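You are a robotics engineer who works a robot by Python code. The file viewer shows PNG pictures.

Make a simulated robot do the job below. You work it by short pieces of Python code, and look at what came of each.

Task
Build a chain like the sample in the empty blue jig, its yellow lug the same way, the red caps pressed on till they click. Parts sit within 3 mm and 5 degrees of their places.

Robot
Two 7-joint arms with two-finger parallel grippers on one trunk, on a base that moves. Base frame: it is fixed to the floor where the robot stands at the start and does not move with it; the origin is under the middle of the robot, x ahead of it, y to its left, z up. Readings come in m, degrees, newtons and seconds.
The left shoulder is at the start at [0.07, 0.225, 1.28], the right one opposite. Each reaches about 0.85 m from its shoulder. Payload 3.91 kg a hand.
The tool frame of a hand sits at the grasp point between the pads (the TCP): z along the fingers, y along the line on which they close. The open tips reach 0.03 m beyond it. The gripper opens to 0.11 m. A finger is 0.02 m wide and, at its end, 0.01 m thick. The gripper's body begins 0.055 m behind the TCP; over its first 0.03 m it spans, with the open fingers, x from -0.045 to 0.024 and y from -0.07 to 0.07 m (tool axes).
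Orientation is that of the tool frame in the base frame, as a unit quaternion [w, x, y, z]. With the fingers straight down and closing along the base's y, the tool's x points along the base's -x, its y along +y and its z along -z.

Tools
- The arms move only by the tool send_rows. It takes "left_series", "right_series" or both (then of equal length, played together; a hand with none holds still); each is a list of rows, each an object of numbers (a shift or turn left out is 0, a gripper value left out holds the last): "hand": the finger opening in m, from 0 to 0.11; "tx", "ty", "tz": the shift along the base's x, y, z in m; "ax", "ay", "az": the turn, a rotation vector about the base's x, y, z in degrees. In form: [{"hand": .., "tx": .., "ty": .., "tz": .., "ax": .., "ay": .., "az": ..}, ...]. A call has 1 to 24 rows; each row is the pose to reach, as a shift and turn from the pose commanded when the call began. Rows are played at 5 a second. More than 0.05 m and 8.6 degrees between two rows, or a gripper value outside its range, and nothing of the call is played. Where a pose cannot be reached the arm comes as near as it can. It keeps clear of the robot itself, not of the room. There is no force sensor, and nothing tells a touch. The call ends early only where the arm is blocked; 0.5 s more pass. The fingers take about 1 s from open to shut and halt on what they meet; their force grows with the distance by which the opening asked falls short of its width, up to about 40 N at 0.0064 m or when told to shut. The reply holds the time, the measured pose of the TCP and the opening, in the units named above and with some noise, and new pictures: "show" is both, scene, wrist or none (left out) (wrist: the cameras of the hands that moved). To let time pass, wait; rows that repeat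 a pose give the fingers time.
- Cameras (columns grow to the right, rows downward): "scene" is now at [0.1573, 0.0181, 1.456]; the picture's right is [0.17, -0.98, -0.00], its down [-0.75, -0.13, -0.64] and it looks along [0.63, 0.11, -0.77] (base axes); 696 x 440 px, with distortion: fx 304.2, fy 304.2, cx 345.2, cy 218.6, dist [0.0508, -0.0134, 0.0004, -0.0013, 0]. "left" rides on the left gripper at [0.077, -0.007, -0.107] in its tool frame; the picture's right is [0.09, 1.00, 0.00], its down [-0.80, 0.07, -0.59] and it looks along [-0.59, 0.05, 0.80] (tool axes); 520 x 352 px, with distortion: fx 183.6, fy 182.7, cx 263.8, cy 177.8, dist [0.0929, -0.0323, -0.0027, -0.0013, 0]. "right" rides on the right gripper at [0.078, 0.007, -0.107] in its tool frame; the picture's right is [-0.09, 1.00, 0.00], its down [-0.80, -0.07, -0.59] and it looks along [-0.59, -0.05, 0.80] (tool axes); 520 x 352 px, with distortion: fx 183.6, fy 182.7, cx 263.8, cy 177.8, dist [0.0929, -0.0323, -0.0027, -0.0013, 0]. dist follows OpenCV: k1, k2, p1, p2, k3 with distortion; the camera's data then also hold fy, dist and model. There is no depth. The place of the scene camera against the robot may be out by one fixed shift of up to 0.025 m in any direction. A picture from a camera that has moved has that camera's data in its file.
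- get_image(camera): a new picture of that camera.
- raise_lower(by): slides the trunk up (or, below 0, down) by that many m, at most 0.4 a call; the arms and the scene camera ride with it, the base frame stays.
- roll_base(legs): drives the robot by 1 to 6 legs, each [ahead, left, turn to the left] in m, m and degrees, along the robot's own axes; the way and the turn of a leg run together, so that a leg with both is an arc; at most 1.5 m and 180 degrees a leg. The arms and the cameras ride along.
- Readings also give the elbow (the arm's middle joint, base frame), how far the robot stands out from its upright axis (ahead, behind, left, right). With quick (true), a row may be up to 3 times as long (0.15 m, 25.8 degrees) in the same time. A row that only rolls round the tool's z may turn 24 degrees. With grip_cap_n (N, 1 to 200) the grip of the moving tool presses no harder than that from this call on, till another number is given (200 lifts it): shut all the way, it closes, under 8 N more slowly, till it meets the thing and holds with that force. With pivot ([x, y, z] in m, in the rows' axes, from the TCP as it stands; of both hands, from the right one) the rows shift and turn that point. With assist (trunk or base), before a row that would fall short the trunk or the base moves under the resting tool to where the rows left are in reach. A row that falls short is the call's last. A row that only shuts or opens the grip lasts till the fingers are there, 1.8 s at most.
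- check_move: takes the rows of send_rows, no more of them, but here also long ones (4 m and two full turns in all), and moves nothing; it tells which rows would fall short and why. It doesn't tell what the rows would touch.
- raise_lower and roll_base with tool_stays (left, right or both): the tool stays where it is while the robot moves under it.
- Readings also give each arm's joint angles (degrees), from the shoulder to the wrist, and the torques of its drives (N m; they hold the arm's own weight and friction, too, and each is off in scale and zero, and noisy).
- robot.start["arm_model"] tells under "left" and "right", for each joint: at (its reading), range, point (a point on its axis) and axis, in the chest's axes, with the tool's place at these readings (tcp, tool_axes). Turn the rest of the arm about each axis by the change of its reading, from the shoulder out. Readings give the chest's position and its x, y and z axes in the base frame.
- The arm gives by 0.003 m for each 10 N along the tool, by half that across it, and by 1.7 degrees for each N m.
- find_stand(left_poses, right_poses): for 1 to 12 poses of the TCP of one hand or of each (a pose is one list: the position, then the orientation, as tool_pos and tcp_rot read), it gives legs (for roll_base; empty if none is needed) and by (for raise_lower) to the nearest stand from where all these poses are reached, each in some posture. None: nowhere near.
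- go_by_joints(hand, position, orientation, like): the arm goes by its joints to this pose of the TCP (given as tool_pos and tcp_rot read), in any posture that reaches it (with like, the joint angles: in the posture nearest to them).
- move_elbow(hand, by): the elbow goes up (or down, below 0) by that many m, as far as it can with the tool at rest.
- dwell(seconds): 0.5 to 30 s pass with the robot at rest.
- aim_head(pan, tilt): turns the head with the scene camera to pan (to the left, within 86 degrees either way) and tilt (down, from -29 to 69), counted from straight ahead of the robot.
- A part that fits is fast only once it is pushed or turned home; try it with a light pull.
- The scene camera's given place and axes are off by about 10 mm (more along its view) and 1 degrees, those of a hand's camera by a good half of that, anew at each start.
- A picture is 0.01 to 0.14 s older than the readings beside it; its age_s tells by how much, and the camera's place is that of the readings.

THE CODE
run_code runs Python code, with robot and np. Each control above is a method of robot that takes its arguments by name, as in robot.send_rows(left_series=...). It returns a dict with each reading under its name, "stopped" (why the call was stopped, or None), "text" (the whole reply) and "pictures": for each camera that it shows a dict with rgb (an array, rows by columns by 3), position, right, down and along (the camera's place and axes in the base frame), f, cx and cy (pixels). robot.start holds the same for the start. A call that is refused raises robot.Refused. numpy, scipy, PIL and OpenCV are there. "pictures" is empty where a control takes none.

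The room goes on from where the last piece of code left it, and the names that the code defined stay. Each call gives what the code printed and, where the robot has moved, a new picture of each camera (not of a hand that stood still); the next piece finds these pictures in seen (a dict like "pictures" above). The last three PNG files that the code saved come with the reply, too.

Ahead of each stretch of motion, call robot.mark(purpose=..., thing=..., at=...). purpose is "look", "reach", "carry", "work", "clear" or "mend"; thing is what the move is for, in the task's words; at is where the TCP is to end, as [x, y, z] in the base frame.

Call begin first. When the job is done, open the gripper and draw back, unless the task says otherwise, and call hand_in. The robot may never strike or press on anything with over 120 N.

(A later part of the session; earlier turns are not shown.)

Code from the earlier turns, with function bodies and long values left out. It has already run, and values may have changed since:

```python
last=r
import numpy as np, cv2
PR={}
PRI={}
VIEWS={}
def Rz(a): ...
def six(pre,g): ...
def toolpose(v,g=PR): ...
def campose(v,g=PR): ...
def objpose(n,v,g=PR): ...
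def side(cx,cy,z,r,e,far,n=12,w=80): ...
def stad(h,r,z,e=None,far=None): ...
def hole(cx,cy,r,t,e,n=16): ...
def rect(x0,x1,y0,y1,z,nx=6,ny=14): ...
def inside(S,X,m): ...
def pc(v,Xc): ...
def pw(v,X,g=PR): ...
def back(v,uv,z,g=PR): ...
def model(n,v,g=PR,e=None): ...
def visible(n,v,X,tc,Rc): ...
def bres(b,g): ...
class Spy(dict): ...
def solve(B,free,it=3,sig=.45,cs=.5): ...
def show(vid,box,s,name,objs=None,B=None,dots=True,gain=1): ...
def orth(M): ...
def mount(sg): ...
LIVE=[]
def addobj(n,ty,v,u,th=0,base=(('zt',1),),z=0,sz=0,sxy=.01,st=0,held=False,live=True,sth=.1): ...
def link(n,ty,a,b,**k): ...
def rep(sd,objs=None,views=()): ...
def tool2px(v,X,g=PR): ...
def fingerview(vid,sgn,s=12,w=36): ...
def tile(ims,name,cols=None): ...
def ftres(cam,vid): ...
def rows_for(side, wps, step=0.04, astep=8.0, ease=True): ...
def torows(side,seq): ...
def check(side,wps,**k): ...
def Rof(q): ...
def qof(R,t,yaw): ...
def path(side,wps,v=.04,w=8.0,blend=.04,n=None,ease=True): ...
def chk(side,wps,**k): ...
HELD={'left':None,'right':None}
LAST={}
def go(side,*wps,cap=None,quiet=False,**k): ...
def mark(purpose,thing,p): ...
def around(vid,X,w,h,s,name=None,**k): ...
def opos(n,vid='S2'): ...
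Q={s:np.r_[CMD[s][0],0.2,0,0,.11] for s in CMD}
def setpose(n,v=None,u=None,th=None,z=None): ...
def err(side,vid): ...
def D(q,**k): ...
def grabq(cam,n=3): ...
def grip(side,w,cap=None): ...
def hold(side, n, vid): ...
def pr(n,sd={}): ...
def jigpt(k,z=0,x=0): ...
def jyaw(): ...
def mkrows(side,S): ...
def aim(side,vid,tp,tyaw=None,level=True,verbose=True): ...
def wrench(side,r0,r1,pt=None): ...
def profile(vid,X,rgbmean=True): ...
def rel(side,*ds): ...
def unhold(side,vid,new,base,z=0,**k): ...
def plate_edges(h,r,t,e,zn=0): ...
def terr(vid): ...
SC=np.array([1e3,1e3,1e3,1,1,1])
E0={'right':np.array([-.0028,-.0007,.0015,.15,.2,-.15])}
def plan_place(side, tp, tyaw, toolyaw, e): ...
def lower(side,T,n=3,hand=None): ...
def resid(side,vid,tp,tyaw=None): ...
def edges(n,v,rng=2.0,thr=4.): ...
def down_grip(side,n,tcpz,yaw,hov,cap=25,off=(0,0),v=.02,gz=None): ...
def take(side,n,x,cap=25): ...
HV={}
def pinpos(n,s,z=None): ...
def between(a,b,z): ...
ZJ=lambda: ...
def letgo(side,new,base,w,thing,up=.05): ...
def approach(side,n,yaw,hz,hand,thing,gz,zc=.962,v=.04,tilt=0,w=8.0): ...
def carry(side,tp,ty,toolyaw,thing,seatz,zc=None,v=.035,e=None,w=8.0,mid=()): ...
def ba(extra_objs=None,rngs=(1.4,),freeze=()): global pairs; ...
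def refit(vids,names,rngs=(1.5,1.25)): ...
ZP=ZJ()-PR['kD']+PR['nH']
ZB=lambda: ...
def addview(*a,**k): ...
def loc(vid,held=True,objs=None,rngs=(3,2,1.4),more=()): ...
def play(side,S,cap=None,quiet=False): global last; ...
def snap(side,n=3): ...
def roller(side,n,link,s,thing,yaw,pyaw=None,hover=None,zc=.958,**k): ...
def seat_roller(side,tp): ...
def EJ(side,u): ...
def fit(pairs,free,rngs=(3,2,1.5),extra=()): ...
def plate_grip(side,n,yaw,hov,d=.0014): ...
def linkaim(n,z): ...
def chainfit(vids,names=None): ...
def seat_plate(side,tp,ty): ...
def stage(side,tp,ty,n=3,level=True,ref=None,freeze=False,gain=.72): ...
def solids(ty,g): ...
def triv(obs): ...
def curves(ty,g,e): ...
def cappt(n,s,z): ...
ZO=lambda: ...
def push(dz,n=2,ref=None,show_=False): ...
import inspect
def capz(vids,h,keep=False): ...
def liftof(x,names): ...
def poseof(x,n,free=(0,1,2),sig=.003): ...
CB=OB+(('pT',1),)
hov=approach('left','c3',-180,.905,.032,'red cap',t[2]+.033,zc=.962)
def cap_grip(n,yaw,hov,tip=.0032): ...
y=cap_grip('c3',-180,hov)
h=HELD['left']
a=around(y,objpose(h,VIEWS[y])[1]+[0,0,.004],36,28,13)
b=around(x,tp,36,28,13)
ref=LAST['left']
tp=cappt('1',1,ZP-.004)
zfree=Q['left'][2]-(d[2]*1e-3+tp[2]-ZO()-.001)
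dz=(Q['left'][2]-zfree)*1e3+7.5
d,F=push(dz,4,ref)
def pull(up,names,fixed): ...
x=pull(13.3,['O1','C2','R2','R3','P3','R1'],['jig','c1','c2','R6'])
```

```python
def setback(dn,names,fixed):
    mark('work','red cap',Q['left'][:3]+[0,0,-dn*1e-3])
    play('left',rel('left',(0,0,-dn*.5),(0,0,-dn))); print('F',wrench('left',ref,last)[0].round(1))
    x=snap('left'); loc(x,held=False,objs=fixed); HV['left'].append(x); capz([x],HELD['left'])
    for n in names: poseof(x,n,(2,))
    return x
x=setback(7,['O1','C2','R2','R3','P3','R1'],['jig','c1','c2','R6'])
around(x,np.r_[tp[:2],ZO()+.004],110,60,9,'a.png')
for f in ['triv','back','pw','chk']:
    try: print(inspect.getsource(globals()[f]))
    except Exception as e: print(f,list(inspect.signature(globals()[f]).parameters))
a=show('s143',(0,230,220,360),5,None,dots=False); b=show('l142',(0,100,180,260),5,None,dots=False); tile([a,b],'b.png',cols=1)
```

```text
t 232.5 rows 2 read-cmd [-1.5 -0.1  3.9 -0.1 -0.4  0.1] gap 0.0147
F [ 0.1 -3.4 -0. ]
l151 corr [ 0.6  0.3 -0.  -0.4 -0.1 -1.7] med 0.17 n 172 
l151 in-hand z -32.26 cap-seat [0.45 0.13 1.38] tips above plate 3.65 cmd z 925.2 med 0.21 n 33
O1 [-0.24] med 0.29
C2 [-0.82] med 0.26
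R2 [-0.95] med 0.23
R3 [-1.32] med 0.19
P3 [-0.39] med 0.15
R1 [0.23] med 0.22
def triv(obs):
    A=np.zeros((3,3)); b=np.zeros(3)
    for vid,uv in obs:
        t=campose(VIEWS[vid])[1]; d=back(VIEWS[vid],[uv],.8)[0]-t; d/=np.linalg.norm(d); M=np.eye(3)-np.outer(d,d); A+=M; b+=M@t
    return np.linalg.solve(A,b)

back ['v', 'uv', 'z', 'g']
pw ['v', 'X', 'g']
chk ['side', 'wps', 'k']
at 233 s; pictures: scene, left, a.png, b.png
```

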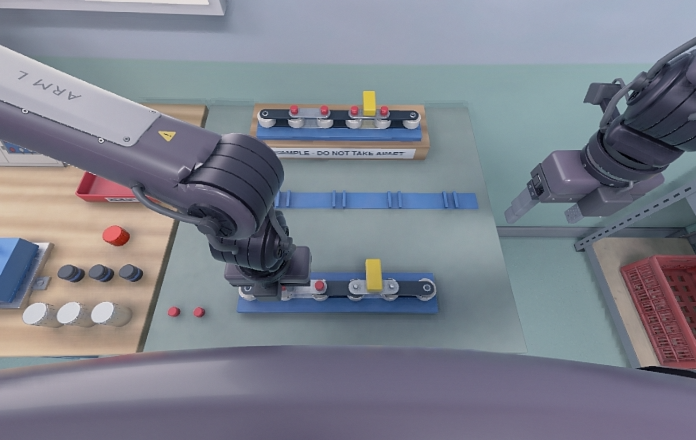

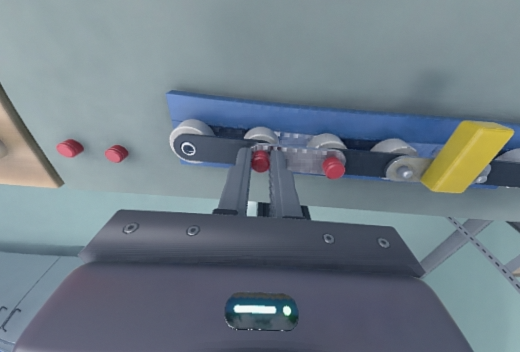

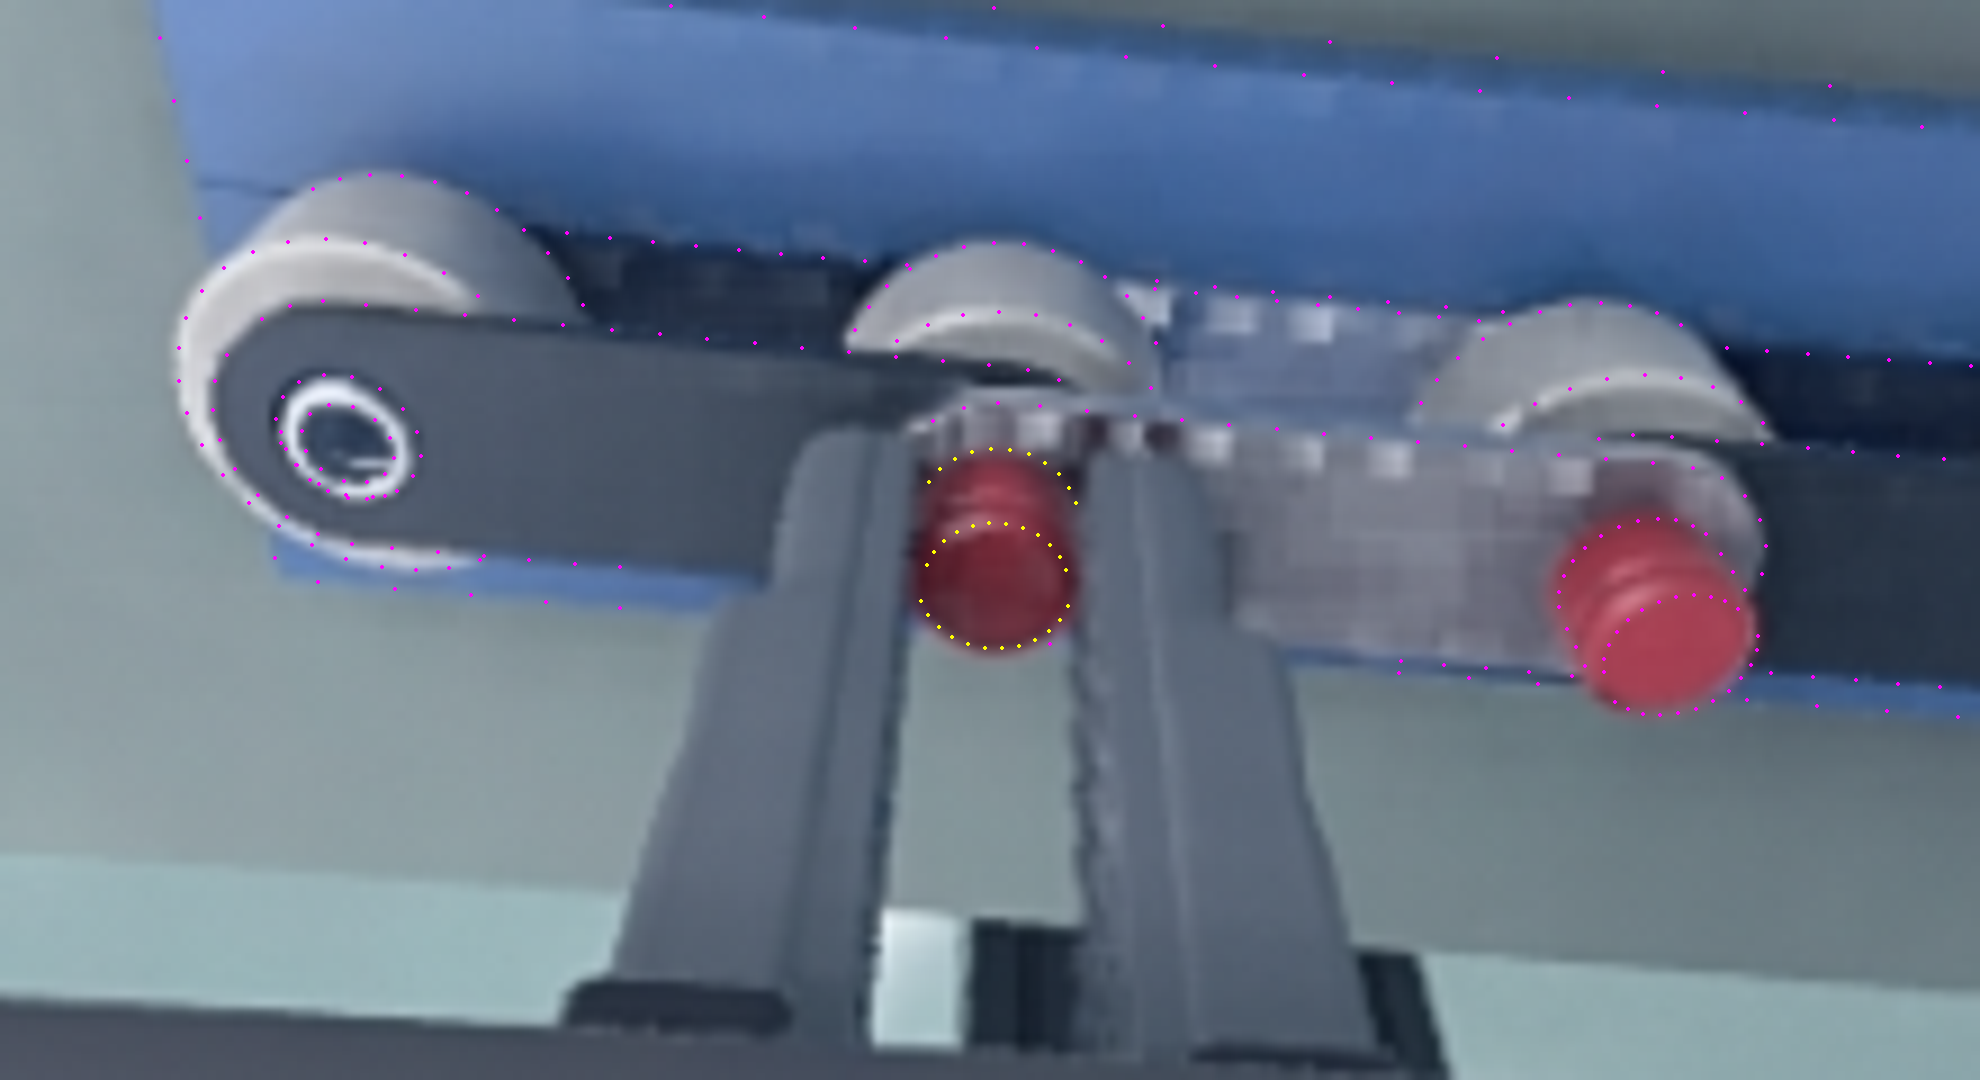

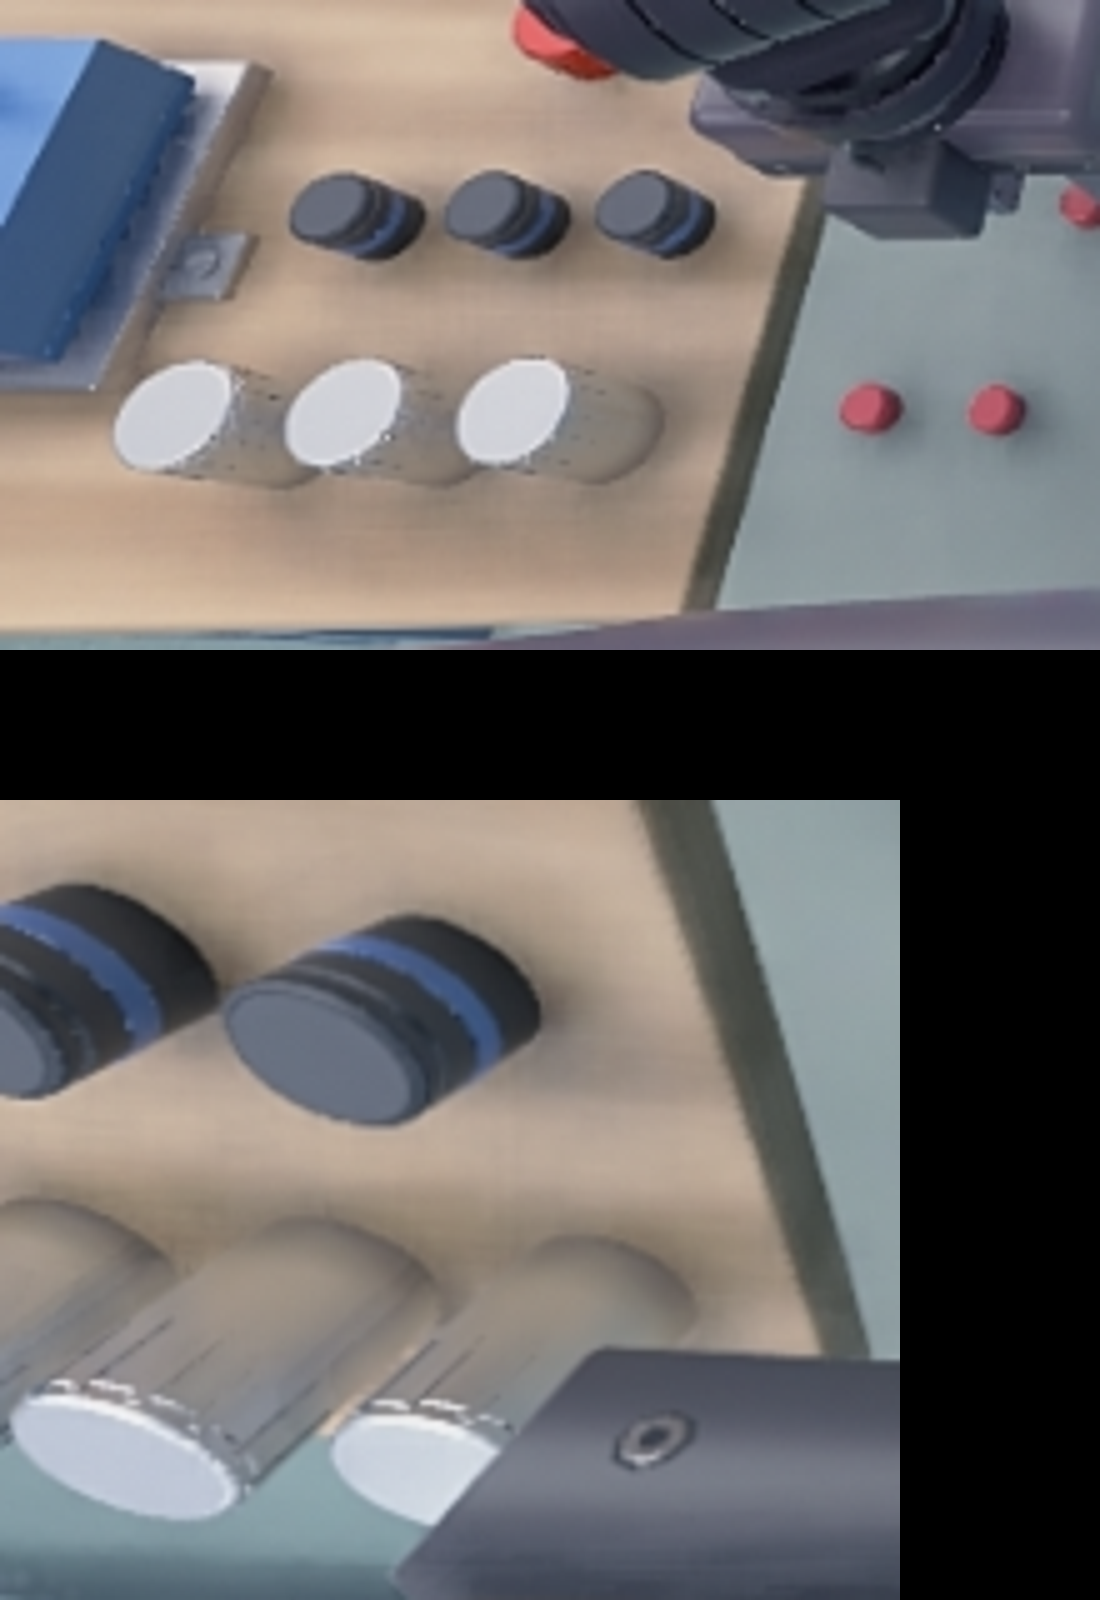

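```python
print(triv([('s143',(102.6,312.4)),('l142',(88,234))]),triv([('s143',(69,312.8)),('l142',(25.6,231.6))]),triv([('s143',(127.4,270.6)),('l142',(65,151))]))
for yaw in (-90,-270):
    for n,s_ in (('c2',-1),('c1',1)):
        t=opos(n); p=cappt('2',s_,ZO())
        W=[dict(z=.965),dict(v=t[0],u=t[1],z=.965,yaw=yaw),dict(z=.882),dict(z=.968),dict(v=p[0],u=p[1],z=.968),dict(z=.918)]
        try: print(yaw,n,chk('left',W,v=.15,w=25,blend=.01)[:300])
        except Exception as e: print(yaw,n,'ERR',e)
print(last['left_joint angles'],last["left joints allow a turn about the tool's z of"])
print(campose(VIEWS['l145'])[1],toolpose(VIEWS['l145'])[1])
```

```text
[0.4489 0.3392 0.8976] [0.4488 0.3901 0.8983] [0.5246 0.3371 0.8775]
-90 c2 left hand would fall short: row 3, 4, 5, 6, 7 (row 3: joint 4, 5 at its end (1 is at the shoulder); short by 0.033 m and 18.0 degrees; another posture of the arm reaches the last pose; with assist the robot looks for a place from which the rows are in reach)
-90 c1 left hand would fall short: row 3, 4, 5, 6, 7, 8 (row 3: joint 4, 5 at its end (1 is at the shoulder); short by 0.046 m and 21.0 degrees; another posture of the arm reaches the last pose; with assist the robot looks for a place from which the rows are in reach)
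-270 c2 left hand would fall short: row 3, 4, 5, 6, 7 (row 3: joint 4, 5 at its end (1 is at the shoulder); short by 0.035 m and 20.0 degrees; another posture of the arm reaches the last pose; with assist the robot looks for a place from which the rows are in reach)
-270 c1 left hand would fall short: row 2, 3, 4, 5, 6, 7, 8 (row 2: joint 4, 5 at its end (1 is at the shoulder); short by 0.003 m and 2.0 degrees; another posture of the arm reaches the last pose; with assist the robot looks for a place from which the rows are in reach)
[96.1, 26.9, -117.0, 134.0, -68.6, -12.6, 13.3] [190.0, -160.0]
[0.6119 0.1917 0.9905] [0.5301 0.1875 0.8831]
at 233 s; pictures: scene
```

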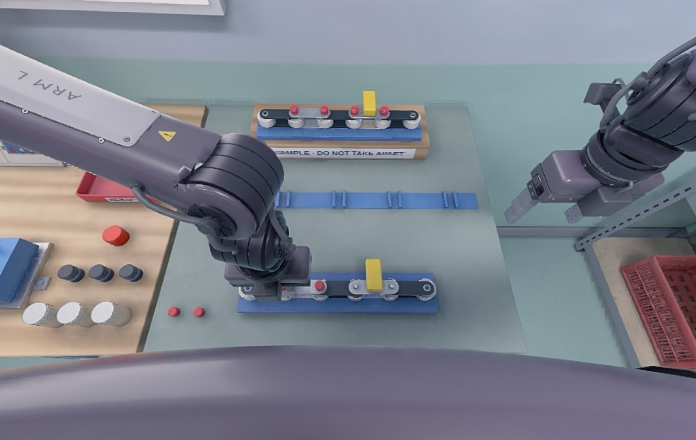

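```python
am=robot.start['arm_model']['left']
print({k:(v if k not in('joints',) else None) for k,v in am.items()} if isinstance(am,dict) else None)
try:
    for j in am['joints']: print(j)
except Exception as e: print(am)
print(last['left_elbow'],last['chest position'],last['trunk travel left (down, up)'])
for yaw in (-180,-135,-90):
    for n in ('c2','c1'):
        t=opos(n)
        for zc in (.955,.94,.92):
            W=[dict(z=.955),dict(v=.49,u=.17,z=.955,yaw=(yaw-180)/2),dict(v=t[0],u=t[1],z=zc,yaw=yaw),dict(z=.882)]
            print(yaw,n,zc,chk('left',W,v=.04,w=8,blend=.01)[:200])
```

```text
{'at': [130.37, 43.56, -120.83, 100.65, -83.81, 27.25, 140.76], 'range': [[-66.0, 170.0], [-23.0, 147.0], [-147.0, 147.0], [2.0, 144.0], [-84.0, 84.0], [-115.0, 115.0], [-172.0, 172.0]], 'point': [[0.0649, 0.1548, 0.0005], [0.0649, 0.2248, 0.0005], [0.1144, 0.2868, 0.0429], [0.2456, 0.4191, 0.1419], [0.4496, 0.2197, 0.1252], [0.4767, 0.2415, 0.0587], [0.4771, 0.2415, 0.0037]], 'axis': [[0.0, -1.0, -0.0002], [-0.6507, -0.0001, 0.7593], [-0.5502, -0.689, -0.4717], [0.2907, 0.3715, -0.8818], [-0.6854, -0.5622, -0.4628], [-0.6325, 0.7746, -0.0044], [-0.0071, -0.0002, 1.0]], 'slides': [False, False, False, False, False, False, False], 'tcp': [0.4781, 0.2415, -0.1313], 'tool_axes': [[-1.0, 0.0001, -0.0071], [0.0001, 1.0, 0.0002], [0.0071, 0.0002, -1.0]]}
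{'at': [130.37, 43.56, -120.83, 100.65, -83.81, 27.25, 140.76], 'range': [[-66.0, 170.0], [-23.0, 147.0], [-147.0, 147.0], [2.0, 144.0], [-84.0, 84.0], [-115.0, 115.0], [-172.0, 172.0]], 'point': [[0.0649, 0.1548, 0.0005], [0.0649, 0.2248, 0.0005], [0.1144, 0.2868, 0.0429], [0.2456, 0.4191, 0.1419], [0.4496, 0.2197, 0.1252], [0.4767, 0.2415, 0.0587], [0.4771, 0.2415, 0.0037]], 'axis': [[0.0, -1.0, -0.0002], [-0.6507, -0.0001, 0.7593], [-0.5502, -0.689, -0.4717], [0.2907, 0.3715, -0.8818], [-0.6854, -0.5622, -0.4628], [-0.6325, 0.7746, -0.0044], [-0.0071, -0.0002, 1.0]], 'slides': [False, False, False, False, False, False, False], 'tcp': [0.4781, 0.2415, -0.1313], 'tool_axes': [[-1.0, 0.0001, -0.0071], [0.0001, 1.0, 0.0002], [0.0071, 0.0002, -1.0]]}
[0.4752, 0.4319, 1.2983] [0.231, 0.0145, 1.2805] [-0.776, 0.164]
-180 c2 0.955 left hand would fall short: row 5, 6 (row 5: joint 4 at its end (1 is at the shoulder); short by 0.03 m and 0.0 degrees; another posture of the arm reaches the last pose; with assist the robot looks f
-180 c2 0.94 left hand would fall short: row 5, 6 (row 5: joint 4, 5 at its end (1 is at the shoulder); short by 0.017 m and 0.0 degrees; another posture of the arm reaches the last pose; with assist the robot loo
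-180 c2 0.92 every row is in reach
-180 c1 0.955 left hand would fall short: row 5, 6, 7 (row 5: joint 4, 5 at its end (1 is at the shoulder); short by 0.02 m and 0.0 degrees; another posture of the arm reaches the last pose; with assist the robot l
-180 c1 0.94 left hand would fall short: row 6, 7 (row 6: joint 4, 5 at its end (1 is at the shoulder); short by 0.036 m and 0.0 degrees; another posture of the arm reaches the last pose; with assist the robot loo
-180 c1 0.92 every row is in reach
-135 c2 0.955 left hand would fall short: row 5, 6, 7, 8 (row 5: joint 4, 5 at its end (1 is at the shoulder); short by 0.004 m and 1.0 degrees; another posture of the arm reaches the last pose; with assist the rob
-135 c2 0.94 left hand would fall short: row 5, 6, 7 (row 5: joint 4, 5 at its end (1 is at the shoulder); short by 0.007 m and 3.0 degrees; another posture of the arm reaches the last pose; with assist the robot 
-135 c2 0.92 every row is in reach
-135 c1 0.955 left hand would fall short: row 6, 7, 8 (row 6: joint 4, 5 at its end (1 is at the shoulder); short by 0.028 m and 7.0 degrees; another posture of the arm reaches the last pose; with assist the robot 
-135 c1 0.94 left hand would fall short: row 6, 7 (row 6: joint 4, 5 at its end (1 is at the shoulder); short by 0.03 m and 8.0 degrees; another posture of the arm reaches the last pose; with assist the robot look
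-135 c1 0.92 every row is in reach
-90 c2 0.955 left hand would fall short: row 9, 10, 11, 12, 13 (row 9: joint 4, 5 at its end (1 is at the shoulder); short by 0.01 m and 8.0 degrees; another posture of the arm reaches the last pose; with assist t
-90 c2 0.94 left hand would fall short: row 9, 10, 11, 12, 13 (row 9: joint 4, 5 at its end (1 is at the shoulder); short by 0.005 m and 4.0 degrees; another posture of the arm reaches the last pose; with assist 
-90 c2 0.92 every row is in reach
-90 c1 0.955 left hand would fall short: row 9, 10, 11, 12, 13 (row 9: joint 4, 5 at its end (1 is at the shoulder); short by 0.016 m and 8.0 degrees; another posture of the arm reaches the last pose; with assist 
-90 c1 0.94 left hand would fall short: row 9, 10, 11, 12, 13 (row 9: joint 4, 5 at its end (1 is at the shoulder); short by 0.008 m and 4.0 degrees; another posture of the arm reaches the last pose; with assist 
-90 c1 0.92 every row is in reach
at 233 s; pictures: scene
```

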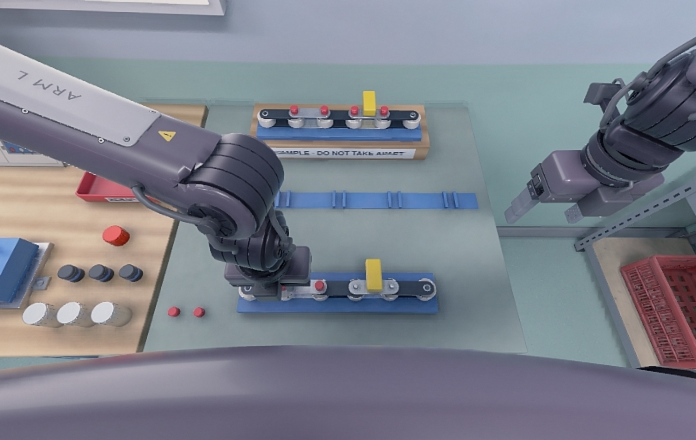

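```python
def approach2(n,W,thing='red cap',**k):
    t=opos(n); c=chk('left',W,**k)
    if not c.startswith('every'): print(c); raise RuntimeError('reach')
    mark('reach',thing,(t[0],t[1],t[2]+.033)); go('left',*W,**k); x=snap('left')
    loc(x,rngs=(4,3,2),objs=[m for m in LIVE if m!=n]); o=six(n+'.',PR).copy()
    sd,med,B=fit([(x,n)],lambda k:k.startswith(n+'.'),rngs=(3,1.5)); print(n,'moved by',((six(n+'.',PR)-o)*[1e3,1e3,1e3,57,57,57]).round(2),'med',round(med,2),'pts',len(B[0]['i']) if B else 0)
    return x
t=opos('c2'); T=np.r_[t[0],t[1],.903,-90,0,0]-E0['left']
W=[dict(z=.962),dict(v=.497,u=.165,z=.952,yaw=-112),D(T,z=.915),D(T)]
kk=dict(blend=.022,v=.04,w=8.0)
print(chk('left',W,**kk))
p=cappt('2',-1,ZO())
W2=W+[dict(z=.882),dict(z=.905),dict(v=.497,u=.165,z=.958),dict(v=p[0],u=p[1],z=.968),dict(z=.918)]
print(chk('left',W2,blend=.02,v=.1,w=25))
assert chk('left',W,**kk).startswith('every')
x=letgo('left','C1',CB,.032,'red cap'); loc(x,objs=[n for n in LIVE if n!='C1']); vC1=[x]
hov=approach2('c2',W,**kk); vC1.append(hov); print('err',(terr(hov)*SC).round(2),last['left_joint angles'])
show(hov,(0,0,520,352),3,'b.png')
```

```text
every row is in reach
every row is in reach
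t 233.3 rows 1 read-cmd [-1.9 -0.6  1.9  0.  -0.1  0. ] gap 0.0318
l152 corr [ 0.3 -1.8 -0.5  1.1 -2.   0.2] med 0.25 n 575 
t 237.1 rows 14 read-cmd [-1.2 -1.6  2.4  0.2 -0.2  0.1] gap 0.0318
l153 corr [ 0.5 -1.5 -1.2 -0.8 -0.1 -0.1] med 0.24 n 40 
c2 moved by [0.05 0.19 0.   0.   0.   0.  ] med 0.2 pts 41
err [-2.16 -2.6   1.72  0.07 -0.18  0.05] [87.8, 73.7, -122.6, 142.1, -67.4, -27.5, 63.0]
at 237 s; pictures: scene, left, b.png
```

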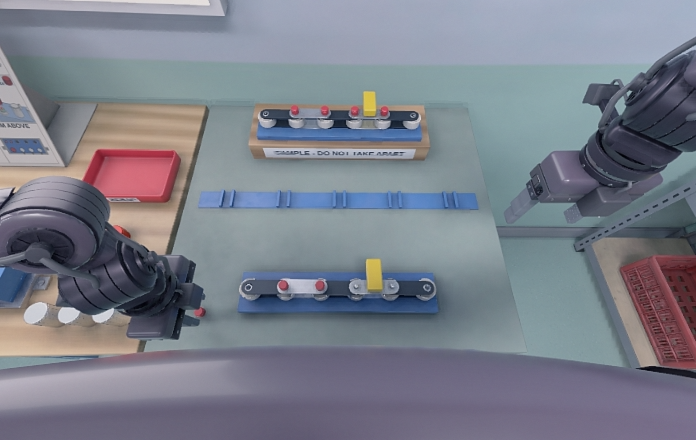

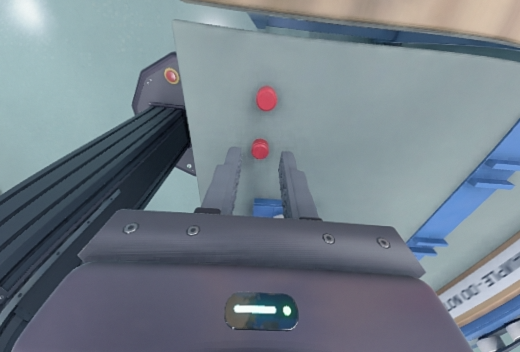

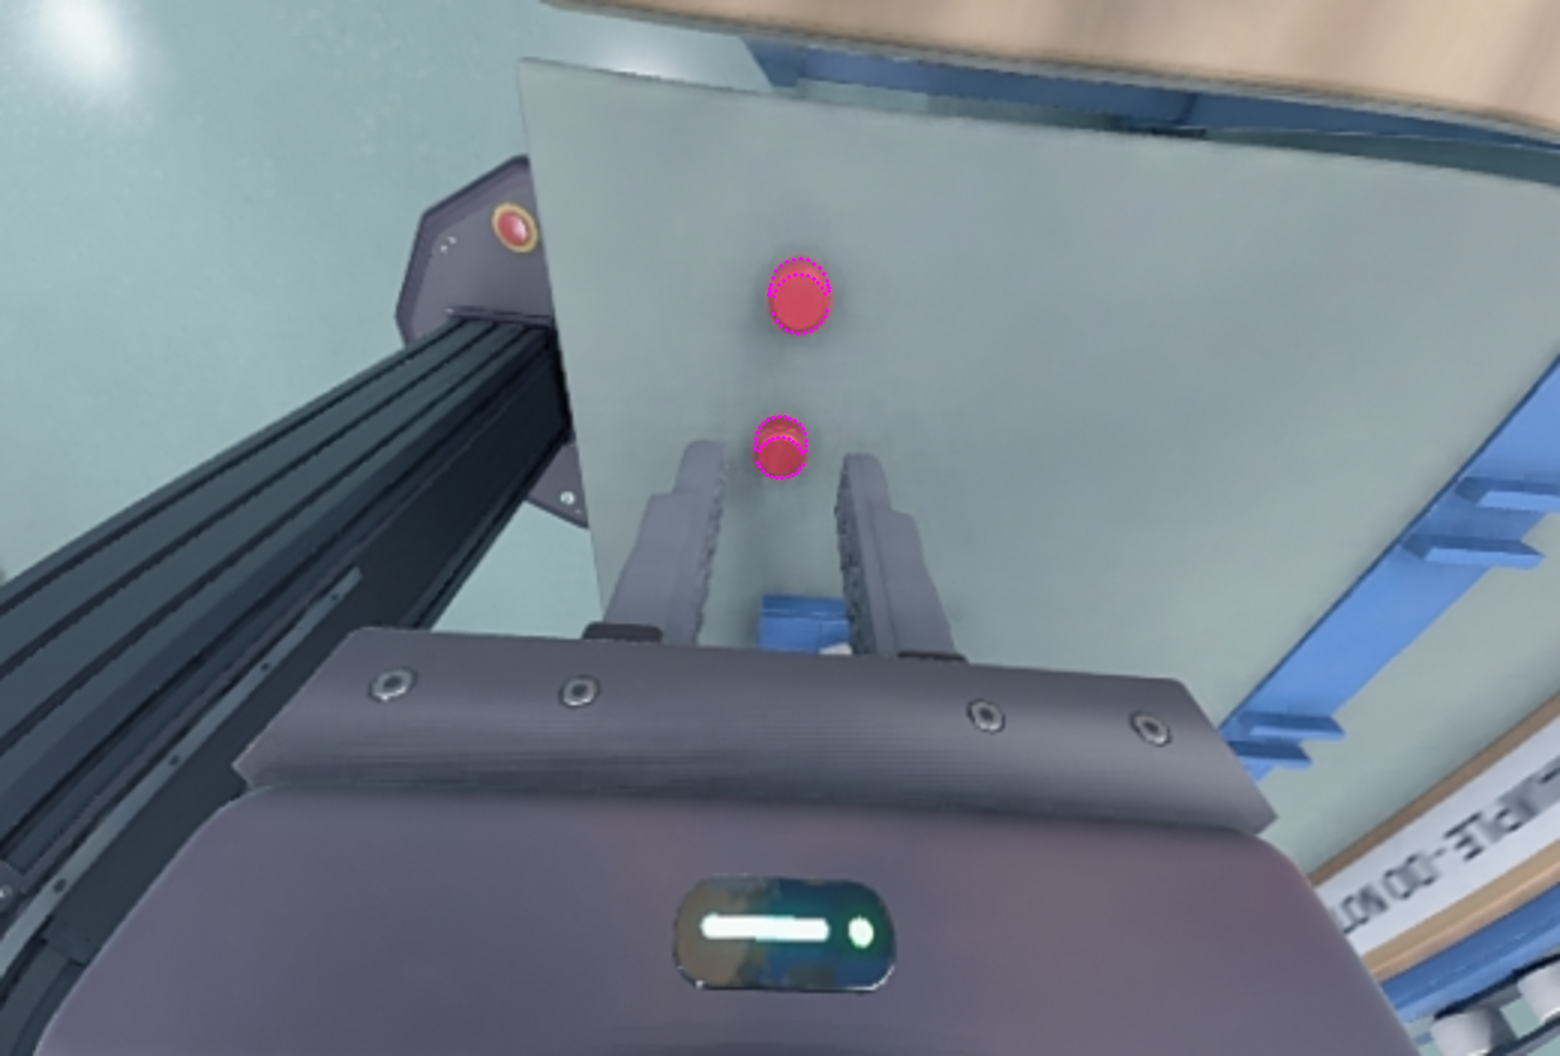

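```python
s=snap('scene'); loc(s,objs=[n for n in LIVE if n not in('C1','c1','c2')])
PRI['C1.2']=(0,.005)
sd,med,B=fit([(v,'C1') for v in (vC1[0],s)],lambda k:k in('C1.0','C1.1','C1.2'),rngs=(2,1.5,1.25)); pr('C1',sd); PRI['C1.2']=(PR['C1.2'],.0005)
chainfit([vC1[0],s])
y=cap_grip('c2',-90,hov); h=HELD['left']
a=around(y,objpose(h,VIEWS[y])[1]+[0,0,.004],36,28,13)
assert .0135<last['left_finger_gap']<.017
def carry2(tp,W0,e,zc=.968,**k):
    T=plan_place('left',tp,None,-90,e); W=list(W0)+[D(T,z=zc),D(T)]
    c=chk('left',W,**k)
    if not c.startswith('every'): print(c); raise RuntimeError('reach')
    h=HELD['left']; mark('carry','red cap',np.r_[tp[:2],ZO()-PR[h+'.2']])
    go('left',*W,**k); x=snap('left'); loc(x,more=[(k,h) for k in HV['left'][-2:]]); HV['left'].append(x); aim('left',x,tp,None); return x
tp=cappt('2',-1,ZP+.008)
x=carry2(tp,[dict(z=.912),dict(v=.495,u=.165,z=.955)],EJ('left',tp[1])+[.0003,.0002,-.0005,0,0,0],zc=.970,blend=.018,v=.04,w=8.0)
b=around(x,tp,36,28,13); tile([a,b],'a.png'); show(x,(0,0,520,352),3,'b.png')
```

```text
s154 corr [-0.3 -0.7  0.2  0.7  0.2  0.9] med 0.26 n 691 
C1 [490.3   52.4    1.72] [0. 0. 0.] sd [0.21 0.1  0.36]
chain 0.21 G1(489.9,21.6,-0.4) G2(489.8,-105.7,0.6) B1(490.1,-168.2,0.3) B2(489.4,-42.2,-0.0) B3(489.8,84.2,0.8) R1(489.9,114.9,0.0) R2(489.8,52.6,0.0) R3(489.3,-10.5,0.0) R4(489.3,-74.1,0.0) R5(489.7,-135.5,0.0) R6(490.0,-198.7,0.0) P3(489.8,-167.9,-0.3) P1(490.6,83.9,0.8) P2(489.2,-42.0,-0.4) O1(490.2,20.9,-0.5) O2(490.1,-105.0,1.2)
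t 238.1 rows 3 read-cmd [-1.9 -1.6  1.8  0.3 -0.2  0.2] gap 0.0318
l155 corr [ 0.2 -1.4 -1.6 -0.9 -0.   0.7] med 0.27 n 78 
err [-1.83 -2.57  1.58  0.14 -0.21  0.13] tips above table 2.63 tool-cap [ 0.66 -0.53]
t 238.9 rows 1 read-cmd [-1.6 -1.3  2.   0.3 -0.2  0.1] gap 0.0151
hc2 [ -0.51  -0.75 -32.63] [-0.16 -0.04  0.  ] sd [0. 0. 0.]
l156 corr [ 0.1 -1.4 -1.3 -0.7 -0.1 -0. ] med 0.24 n 75 hc2 [ -0.85  -0.29 -32.68] [-0.16 -0.03  0.  ] sd [0.25 0.12 0.38]
t 242.5 rows 12 read-cmd [-1.4 -0.6  2.4  0.2 -0.1 -0.2] gap 0.015
l157 corr [ 0.7 -0.5 -0.   0.4 -2.5 -1.3] med 0.27 n 235 hc2 [ -0.83  -0.22 -32.5 ] [-0.16 -0.02  0.  ] sd [0.23 0.1  0.37]
part - target: mm [1.12 0.8  0.39] yaw -0.0 tilt [ 0.13 -0.17] | tool-cmd [-1.44 -1.53  2.71  0.08 -0.01  0.07]
at 242 s; pictures: scene, left, a.png, b.png
```

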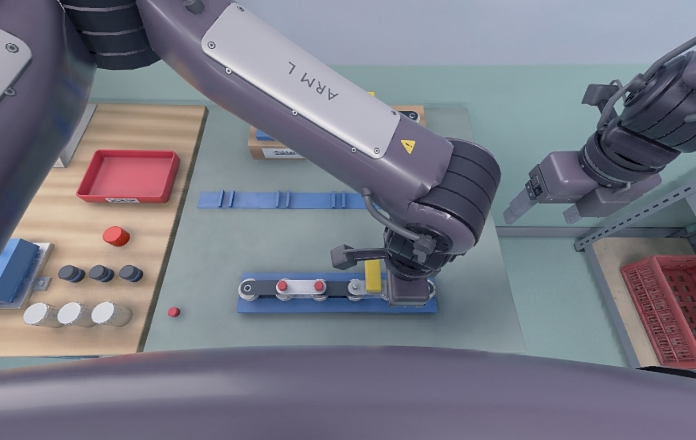

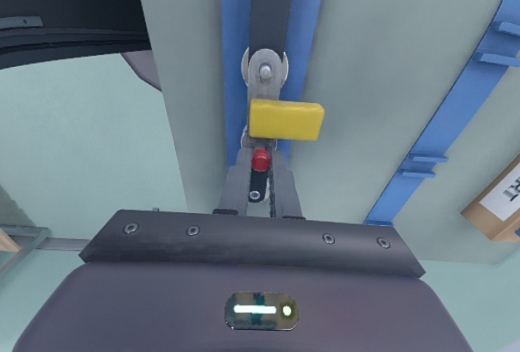

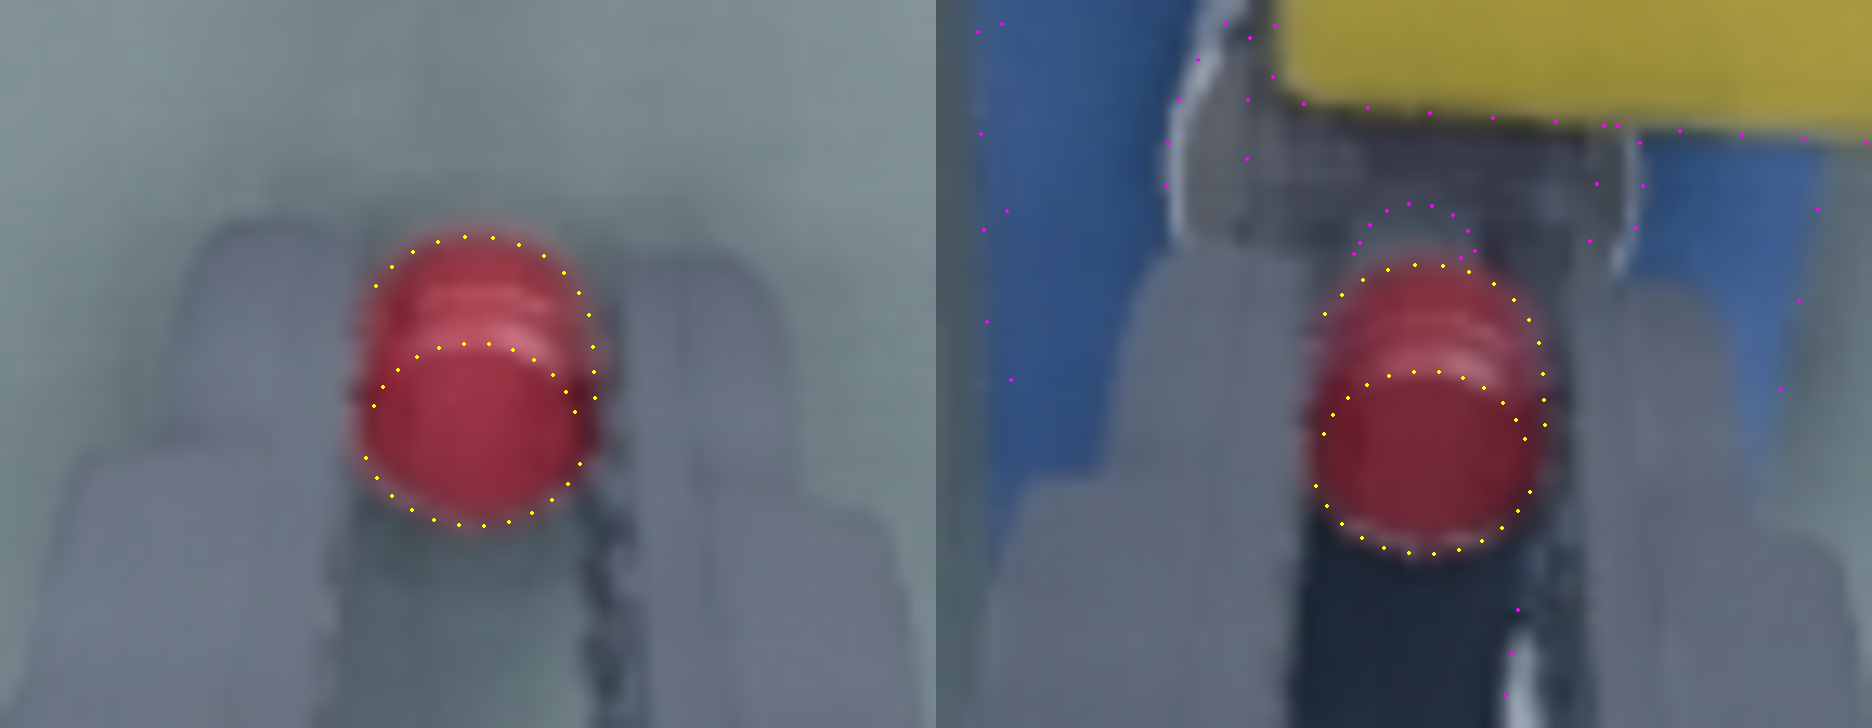

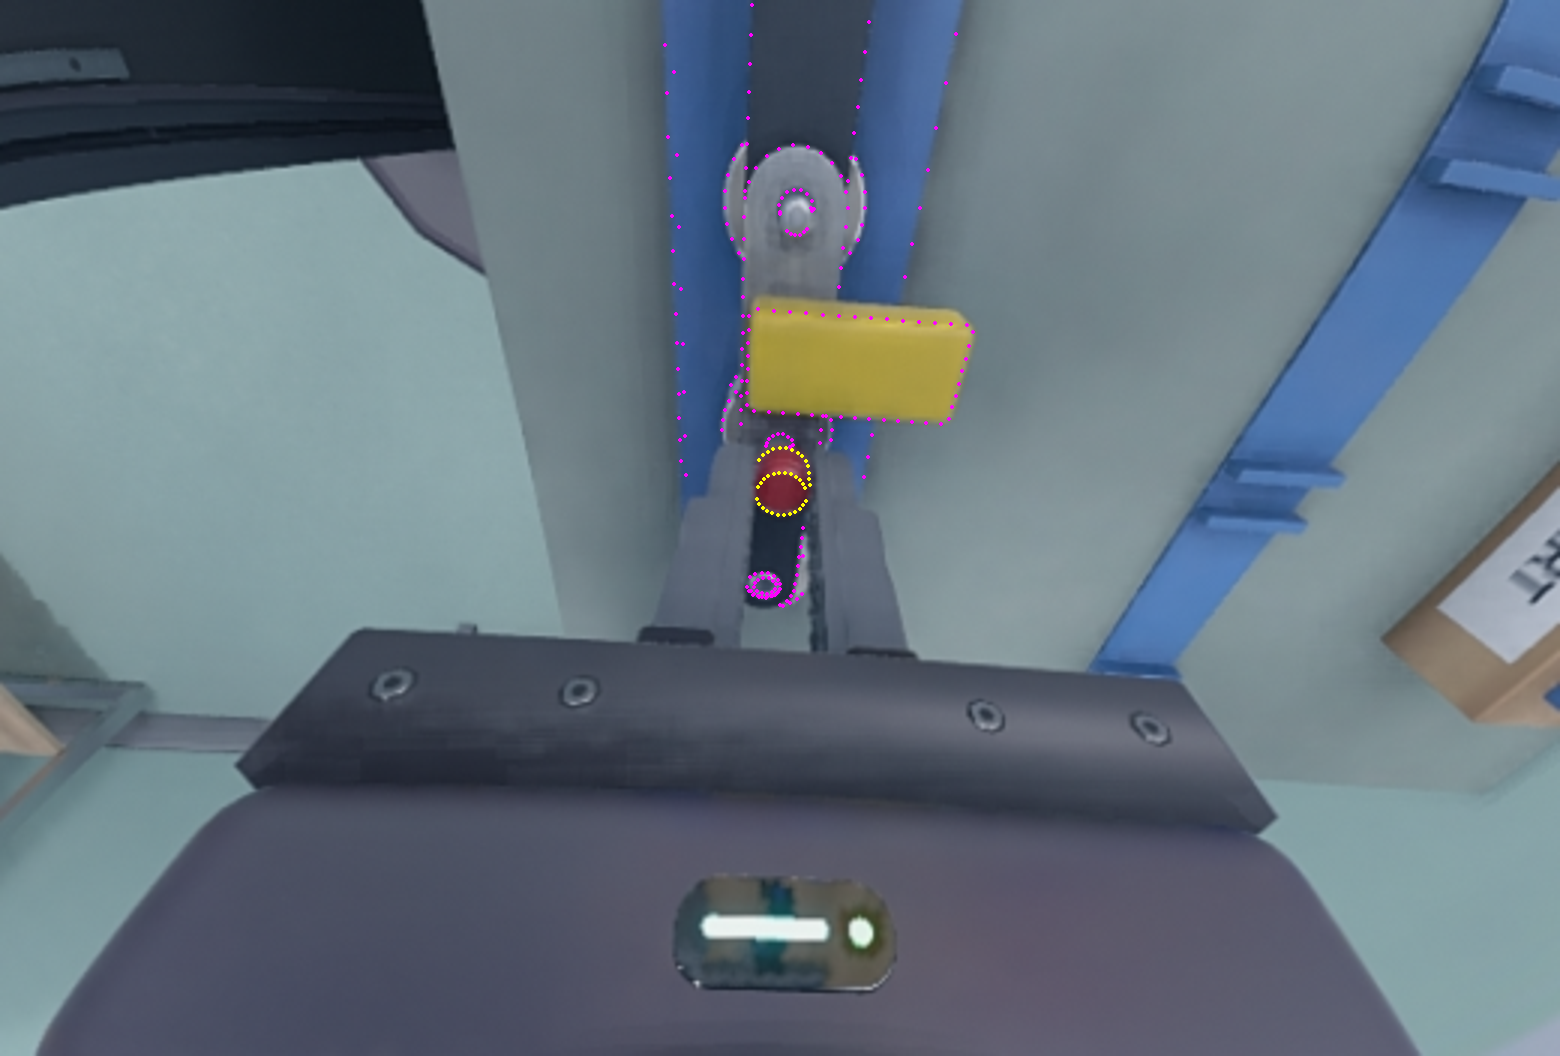

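```python
chainfit([x],names=['G2','O2','R4','R5','P3','P2']); print(pinpos('G2',-1)*1e3,pinpos('O2',-1)*1e3)
tp=cappt('2',-1,ZP+.002)
d,F=stage('left',tp,None,2,freeze=True); ref=LAST['left']
assert np.hypot(*d[:2])<.9
tp=cappt('2',-1,ZP-.004); d,F=stage('left',tp,None,2,ref=ref,freeze=True)
x=HV['left'][-1]; around(x,np.r_[tp[:2],ZO()+.004],60,45,12,'a.png')
assert d[2]<2.0 and F[2]<8
mark('work','red cap',np.r_[tp[:2],ZO()-PR[h+'.2']])
zfree=Q['left'][2]-(d[2]*1e-3+tp[2]-ZO()-.001); print('zfree',zfree)
dz=(Q['left'][2]-zfree)*1e3+7.5
d,F=push(dz,4,ref); capz(HV['left'][-3:],h)
x=HV['left'][-1]; around(x,np.r_[tp[:2],ZO()+.004],60,45,12,'a.png')
```

```text
chain 0.2 G2(489.9,-105.9,0.5) O2(490.5,-104.8,1.6) R4(489.3,-74.2,0.0) R5(489.9,-135.5,0.0) P3(490.1,-167.7,-0.0) P2(489.4,-42.0,-0.3)
[ 490.1641 -137.4082  860.5729] [ 491.3276 -136.2453  892.1311]
t 243.1 rows 2 read-cmd [-0.4 -0.2  3.   0.2 -0.1 -0. ] gap 0.015
l158 corr [ 1.6 -0.9 -0.  -0.6 -1.7 -0.4] med 0.2 n 195 
part - target: mm [ 0.83 -0.17  0.01] yaw -0.0 tilt [ 0.14 -0.03] | tool-cmd [-0.63 -1.87  2.65  0.13 -0.09 -0.01]
F [0.3 1.7 1.8]
t 243.9 rows 2 read-cmd [-1.1 -1.   2.6  0.2 -0.3 -0.1] gap 0.015
l159 corr [ 0.9 -0.7  0.1  0.2 -0.8 -0.1] med 0.22 n 161 
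part - target: mm [-0.68  0.28 -0.65] yaw -0.0 tilt [ 0.03 -0.07] | tool-cmd [-1.58 -1.54  2.01  0.12 -0.07  0.05]
F [0.3 0.8 0.3]
zfree 0.9269747529157644
t 244.9 rows 4 read-cmd [-0.1 -0.2 11.4  0.2 -0.2  0.1] gap 0.0151
settled after 5 [-0.1  0.7  0.6]
l160 corr [ 1.   0.7  0.1 -0.2 -0.8 -0.1] med 0.21 n 152 
cap-seat [-0.62  0.45  1.51  0.  ] F [-0.1  4.6 22.2] err [-1.5  -1.28 10.02  0.11  0.07  0.03]
l158 in-hand z -32.31 cap-seat [ 0.83 -0.17 10.56] tips above plate 12.87 cmd z 935.7 med 0.28 n 38
l159 in-hand z -32.35 cap-seat [-0.68  0.28  3.86] tips above plate 6.21 cmd z 929.7 med 0.24 n 36
l160 in-hand z -31.79 cap-seat [-0.62  0.45  2.22] tips above plate 4.01 cmd z 919.5 med 0.28 n 38
at 245 s; pictures: scene, left, a.png
```

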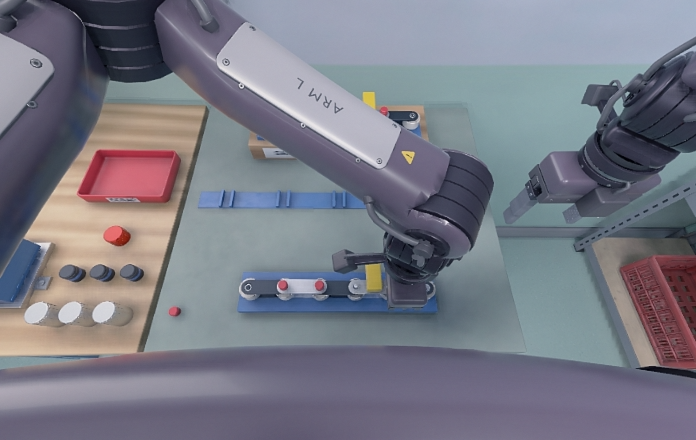

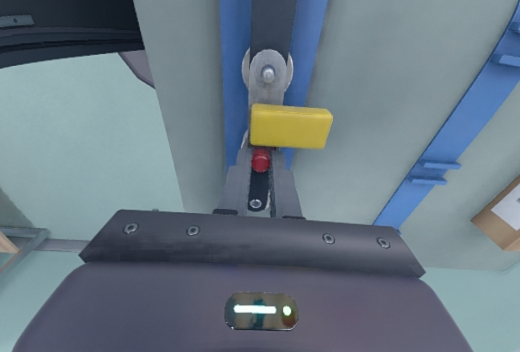

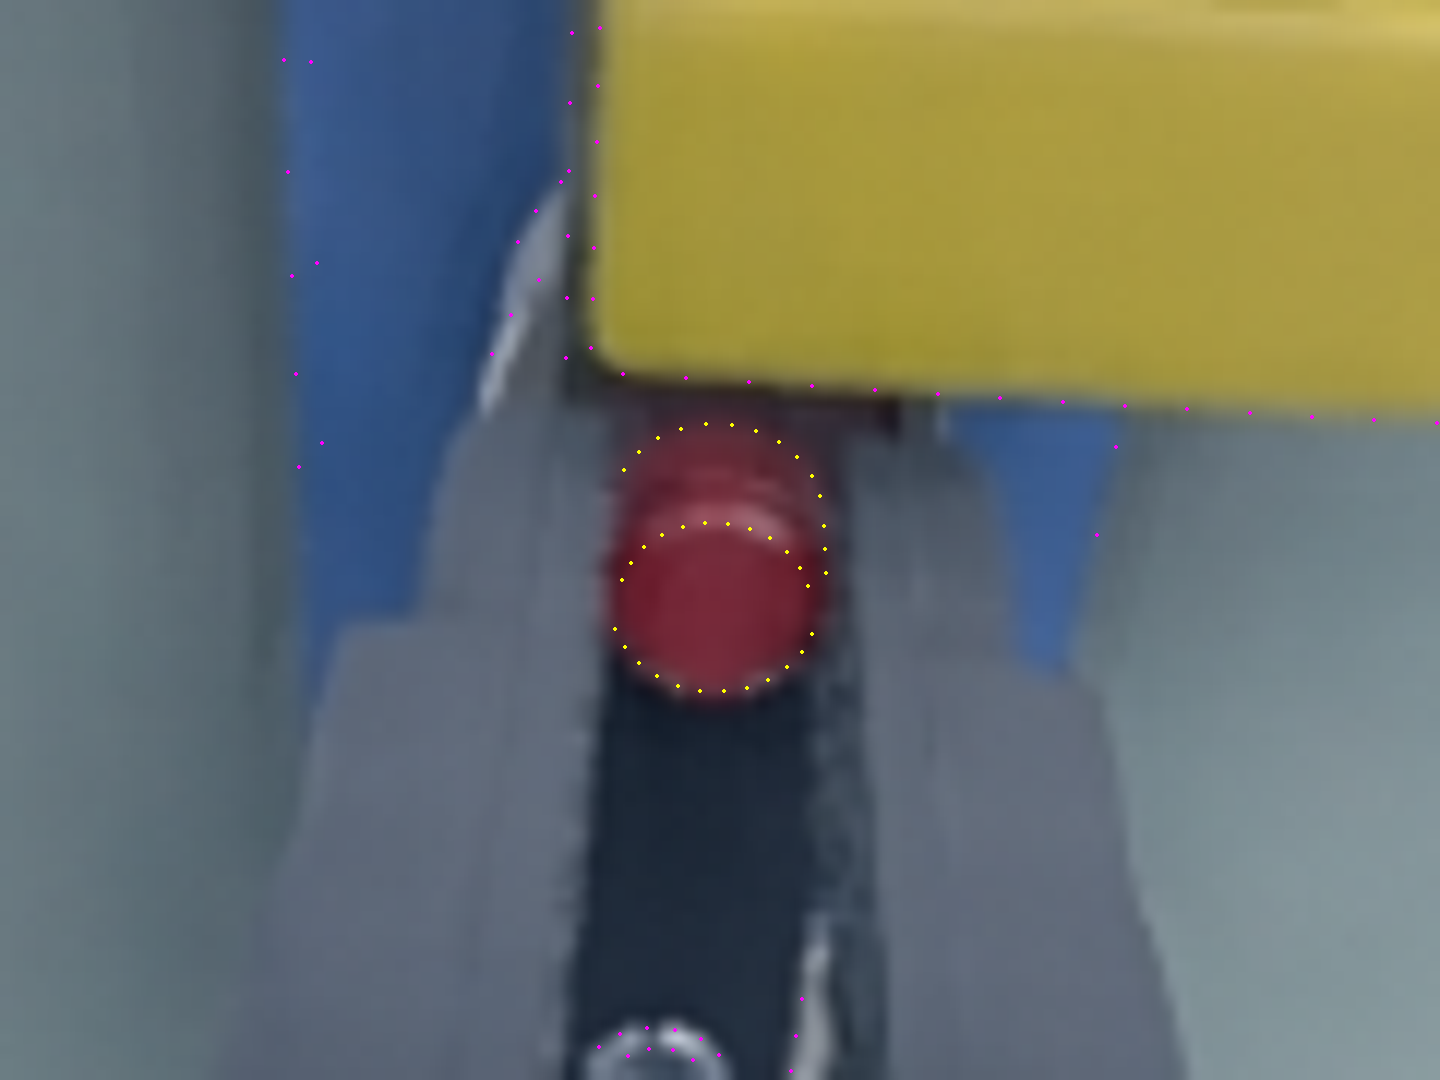

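```python
d,F=push(2,1,ref); capz(HV['left'][-1:],h); x0=HV['left'][-1]
x=pull(14.0,['O2','R4','R5','P2','P3','R6'],['jig'])
a=around(x0,np.r_[tp[:2],ZO()+.004]+[0,.02,0],50,80,9); b=around(x,np.r_[tp[:2],ZO()+.004]+[0,.02,0],50,80,9); tile([a,b],'a.png')
```

```text
t 245.9 rows 1 read-cmd [-2.6 -0.5 11.1  0.2 -0.1  0.1] gap 0.0152
settled after 3 [0.  0.1 0.1]
l161 corr [ 1.1  0.4 -0.5 -0.6 -0.9  0.3] med 0.25 n 152 
cap-seat [-0.61  0.24  0.31  0.  ] F [-1.8  5.3 26.5] err [-1.57 -1.6  10.81  0.12 -0.11  0.15]
l161 in-hand z -30.71 cap-seat [-0.62  0.24  2.09] tips above plate 2.81 cmd z 917.5 med 0.27 n 37
t 247.1 rows 3 read-cmd [-0.6 -0.5  3.7  0.2 -0.2  0. ] gap 0.015
F [-1.1  2.6  0.3]
l162 corr [ 1.6  0.   0.1  0.1 -0.5  0. ] med 0.17 n 24 
l162 in-hand z -30.95 cap-seat [-0.44  0.78  8.68] tips above plate 9.63 cmd z 931.5 med 0.36 n 36
O2 [0.3] med 0.34
R4 [-0.27] med 0.58
R5 [0.73] med 0.22
P2 [0.65] med 0.70
P3 [0.08] med 0.16
R6 [0.] med 0.00
at 247 s; pictures: scene, left, a.png
```

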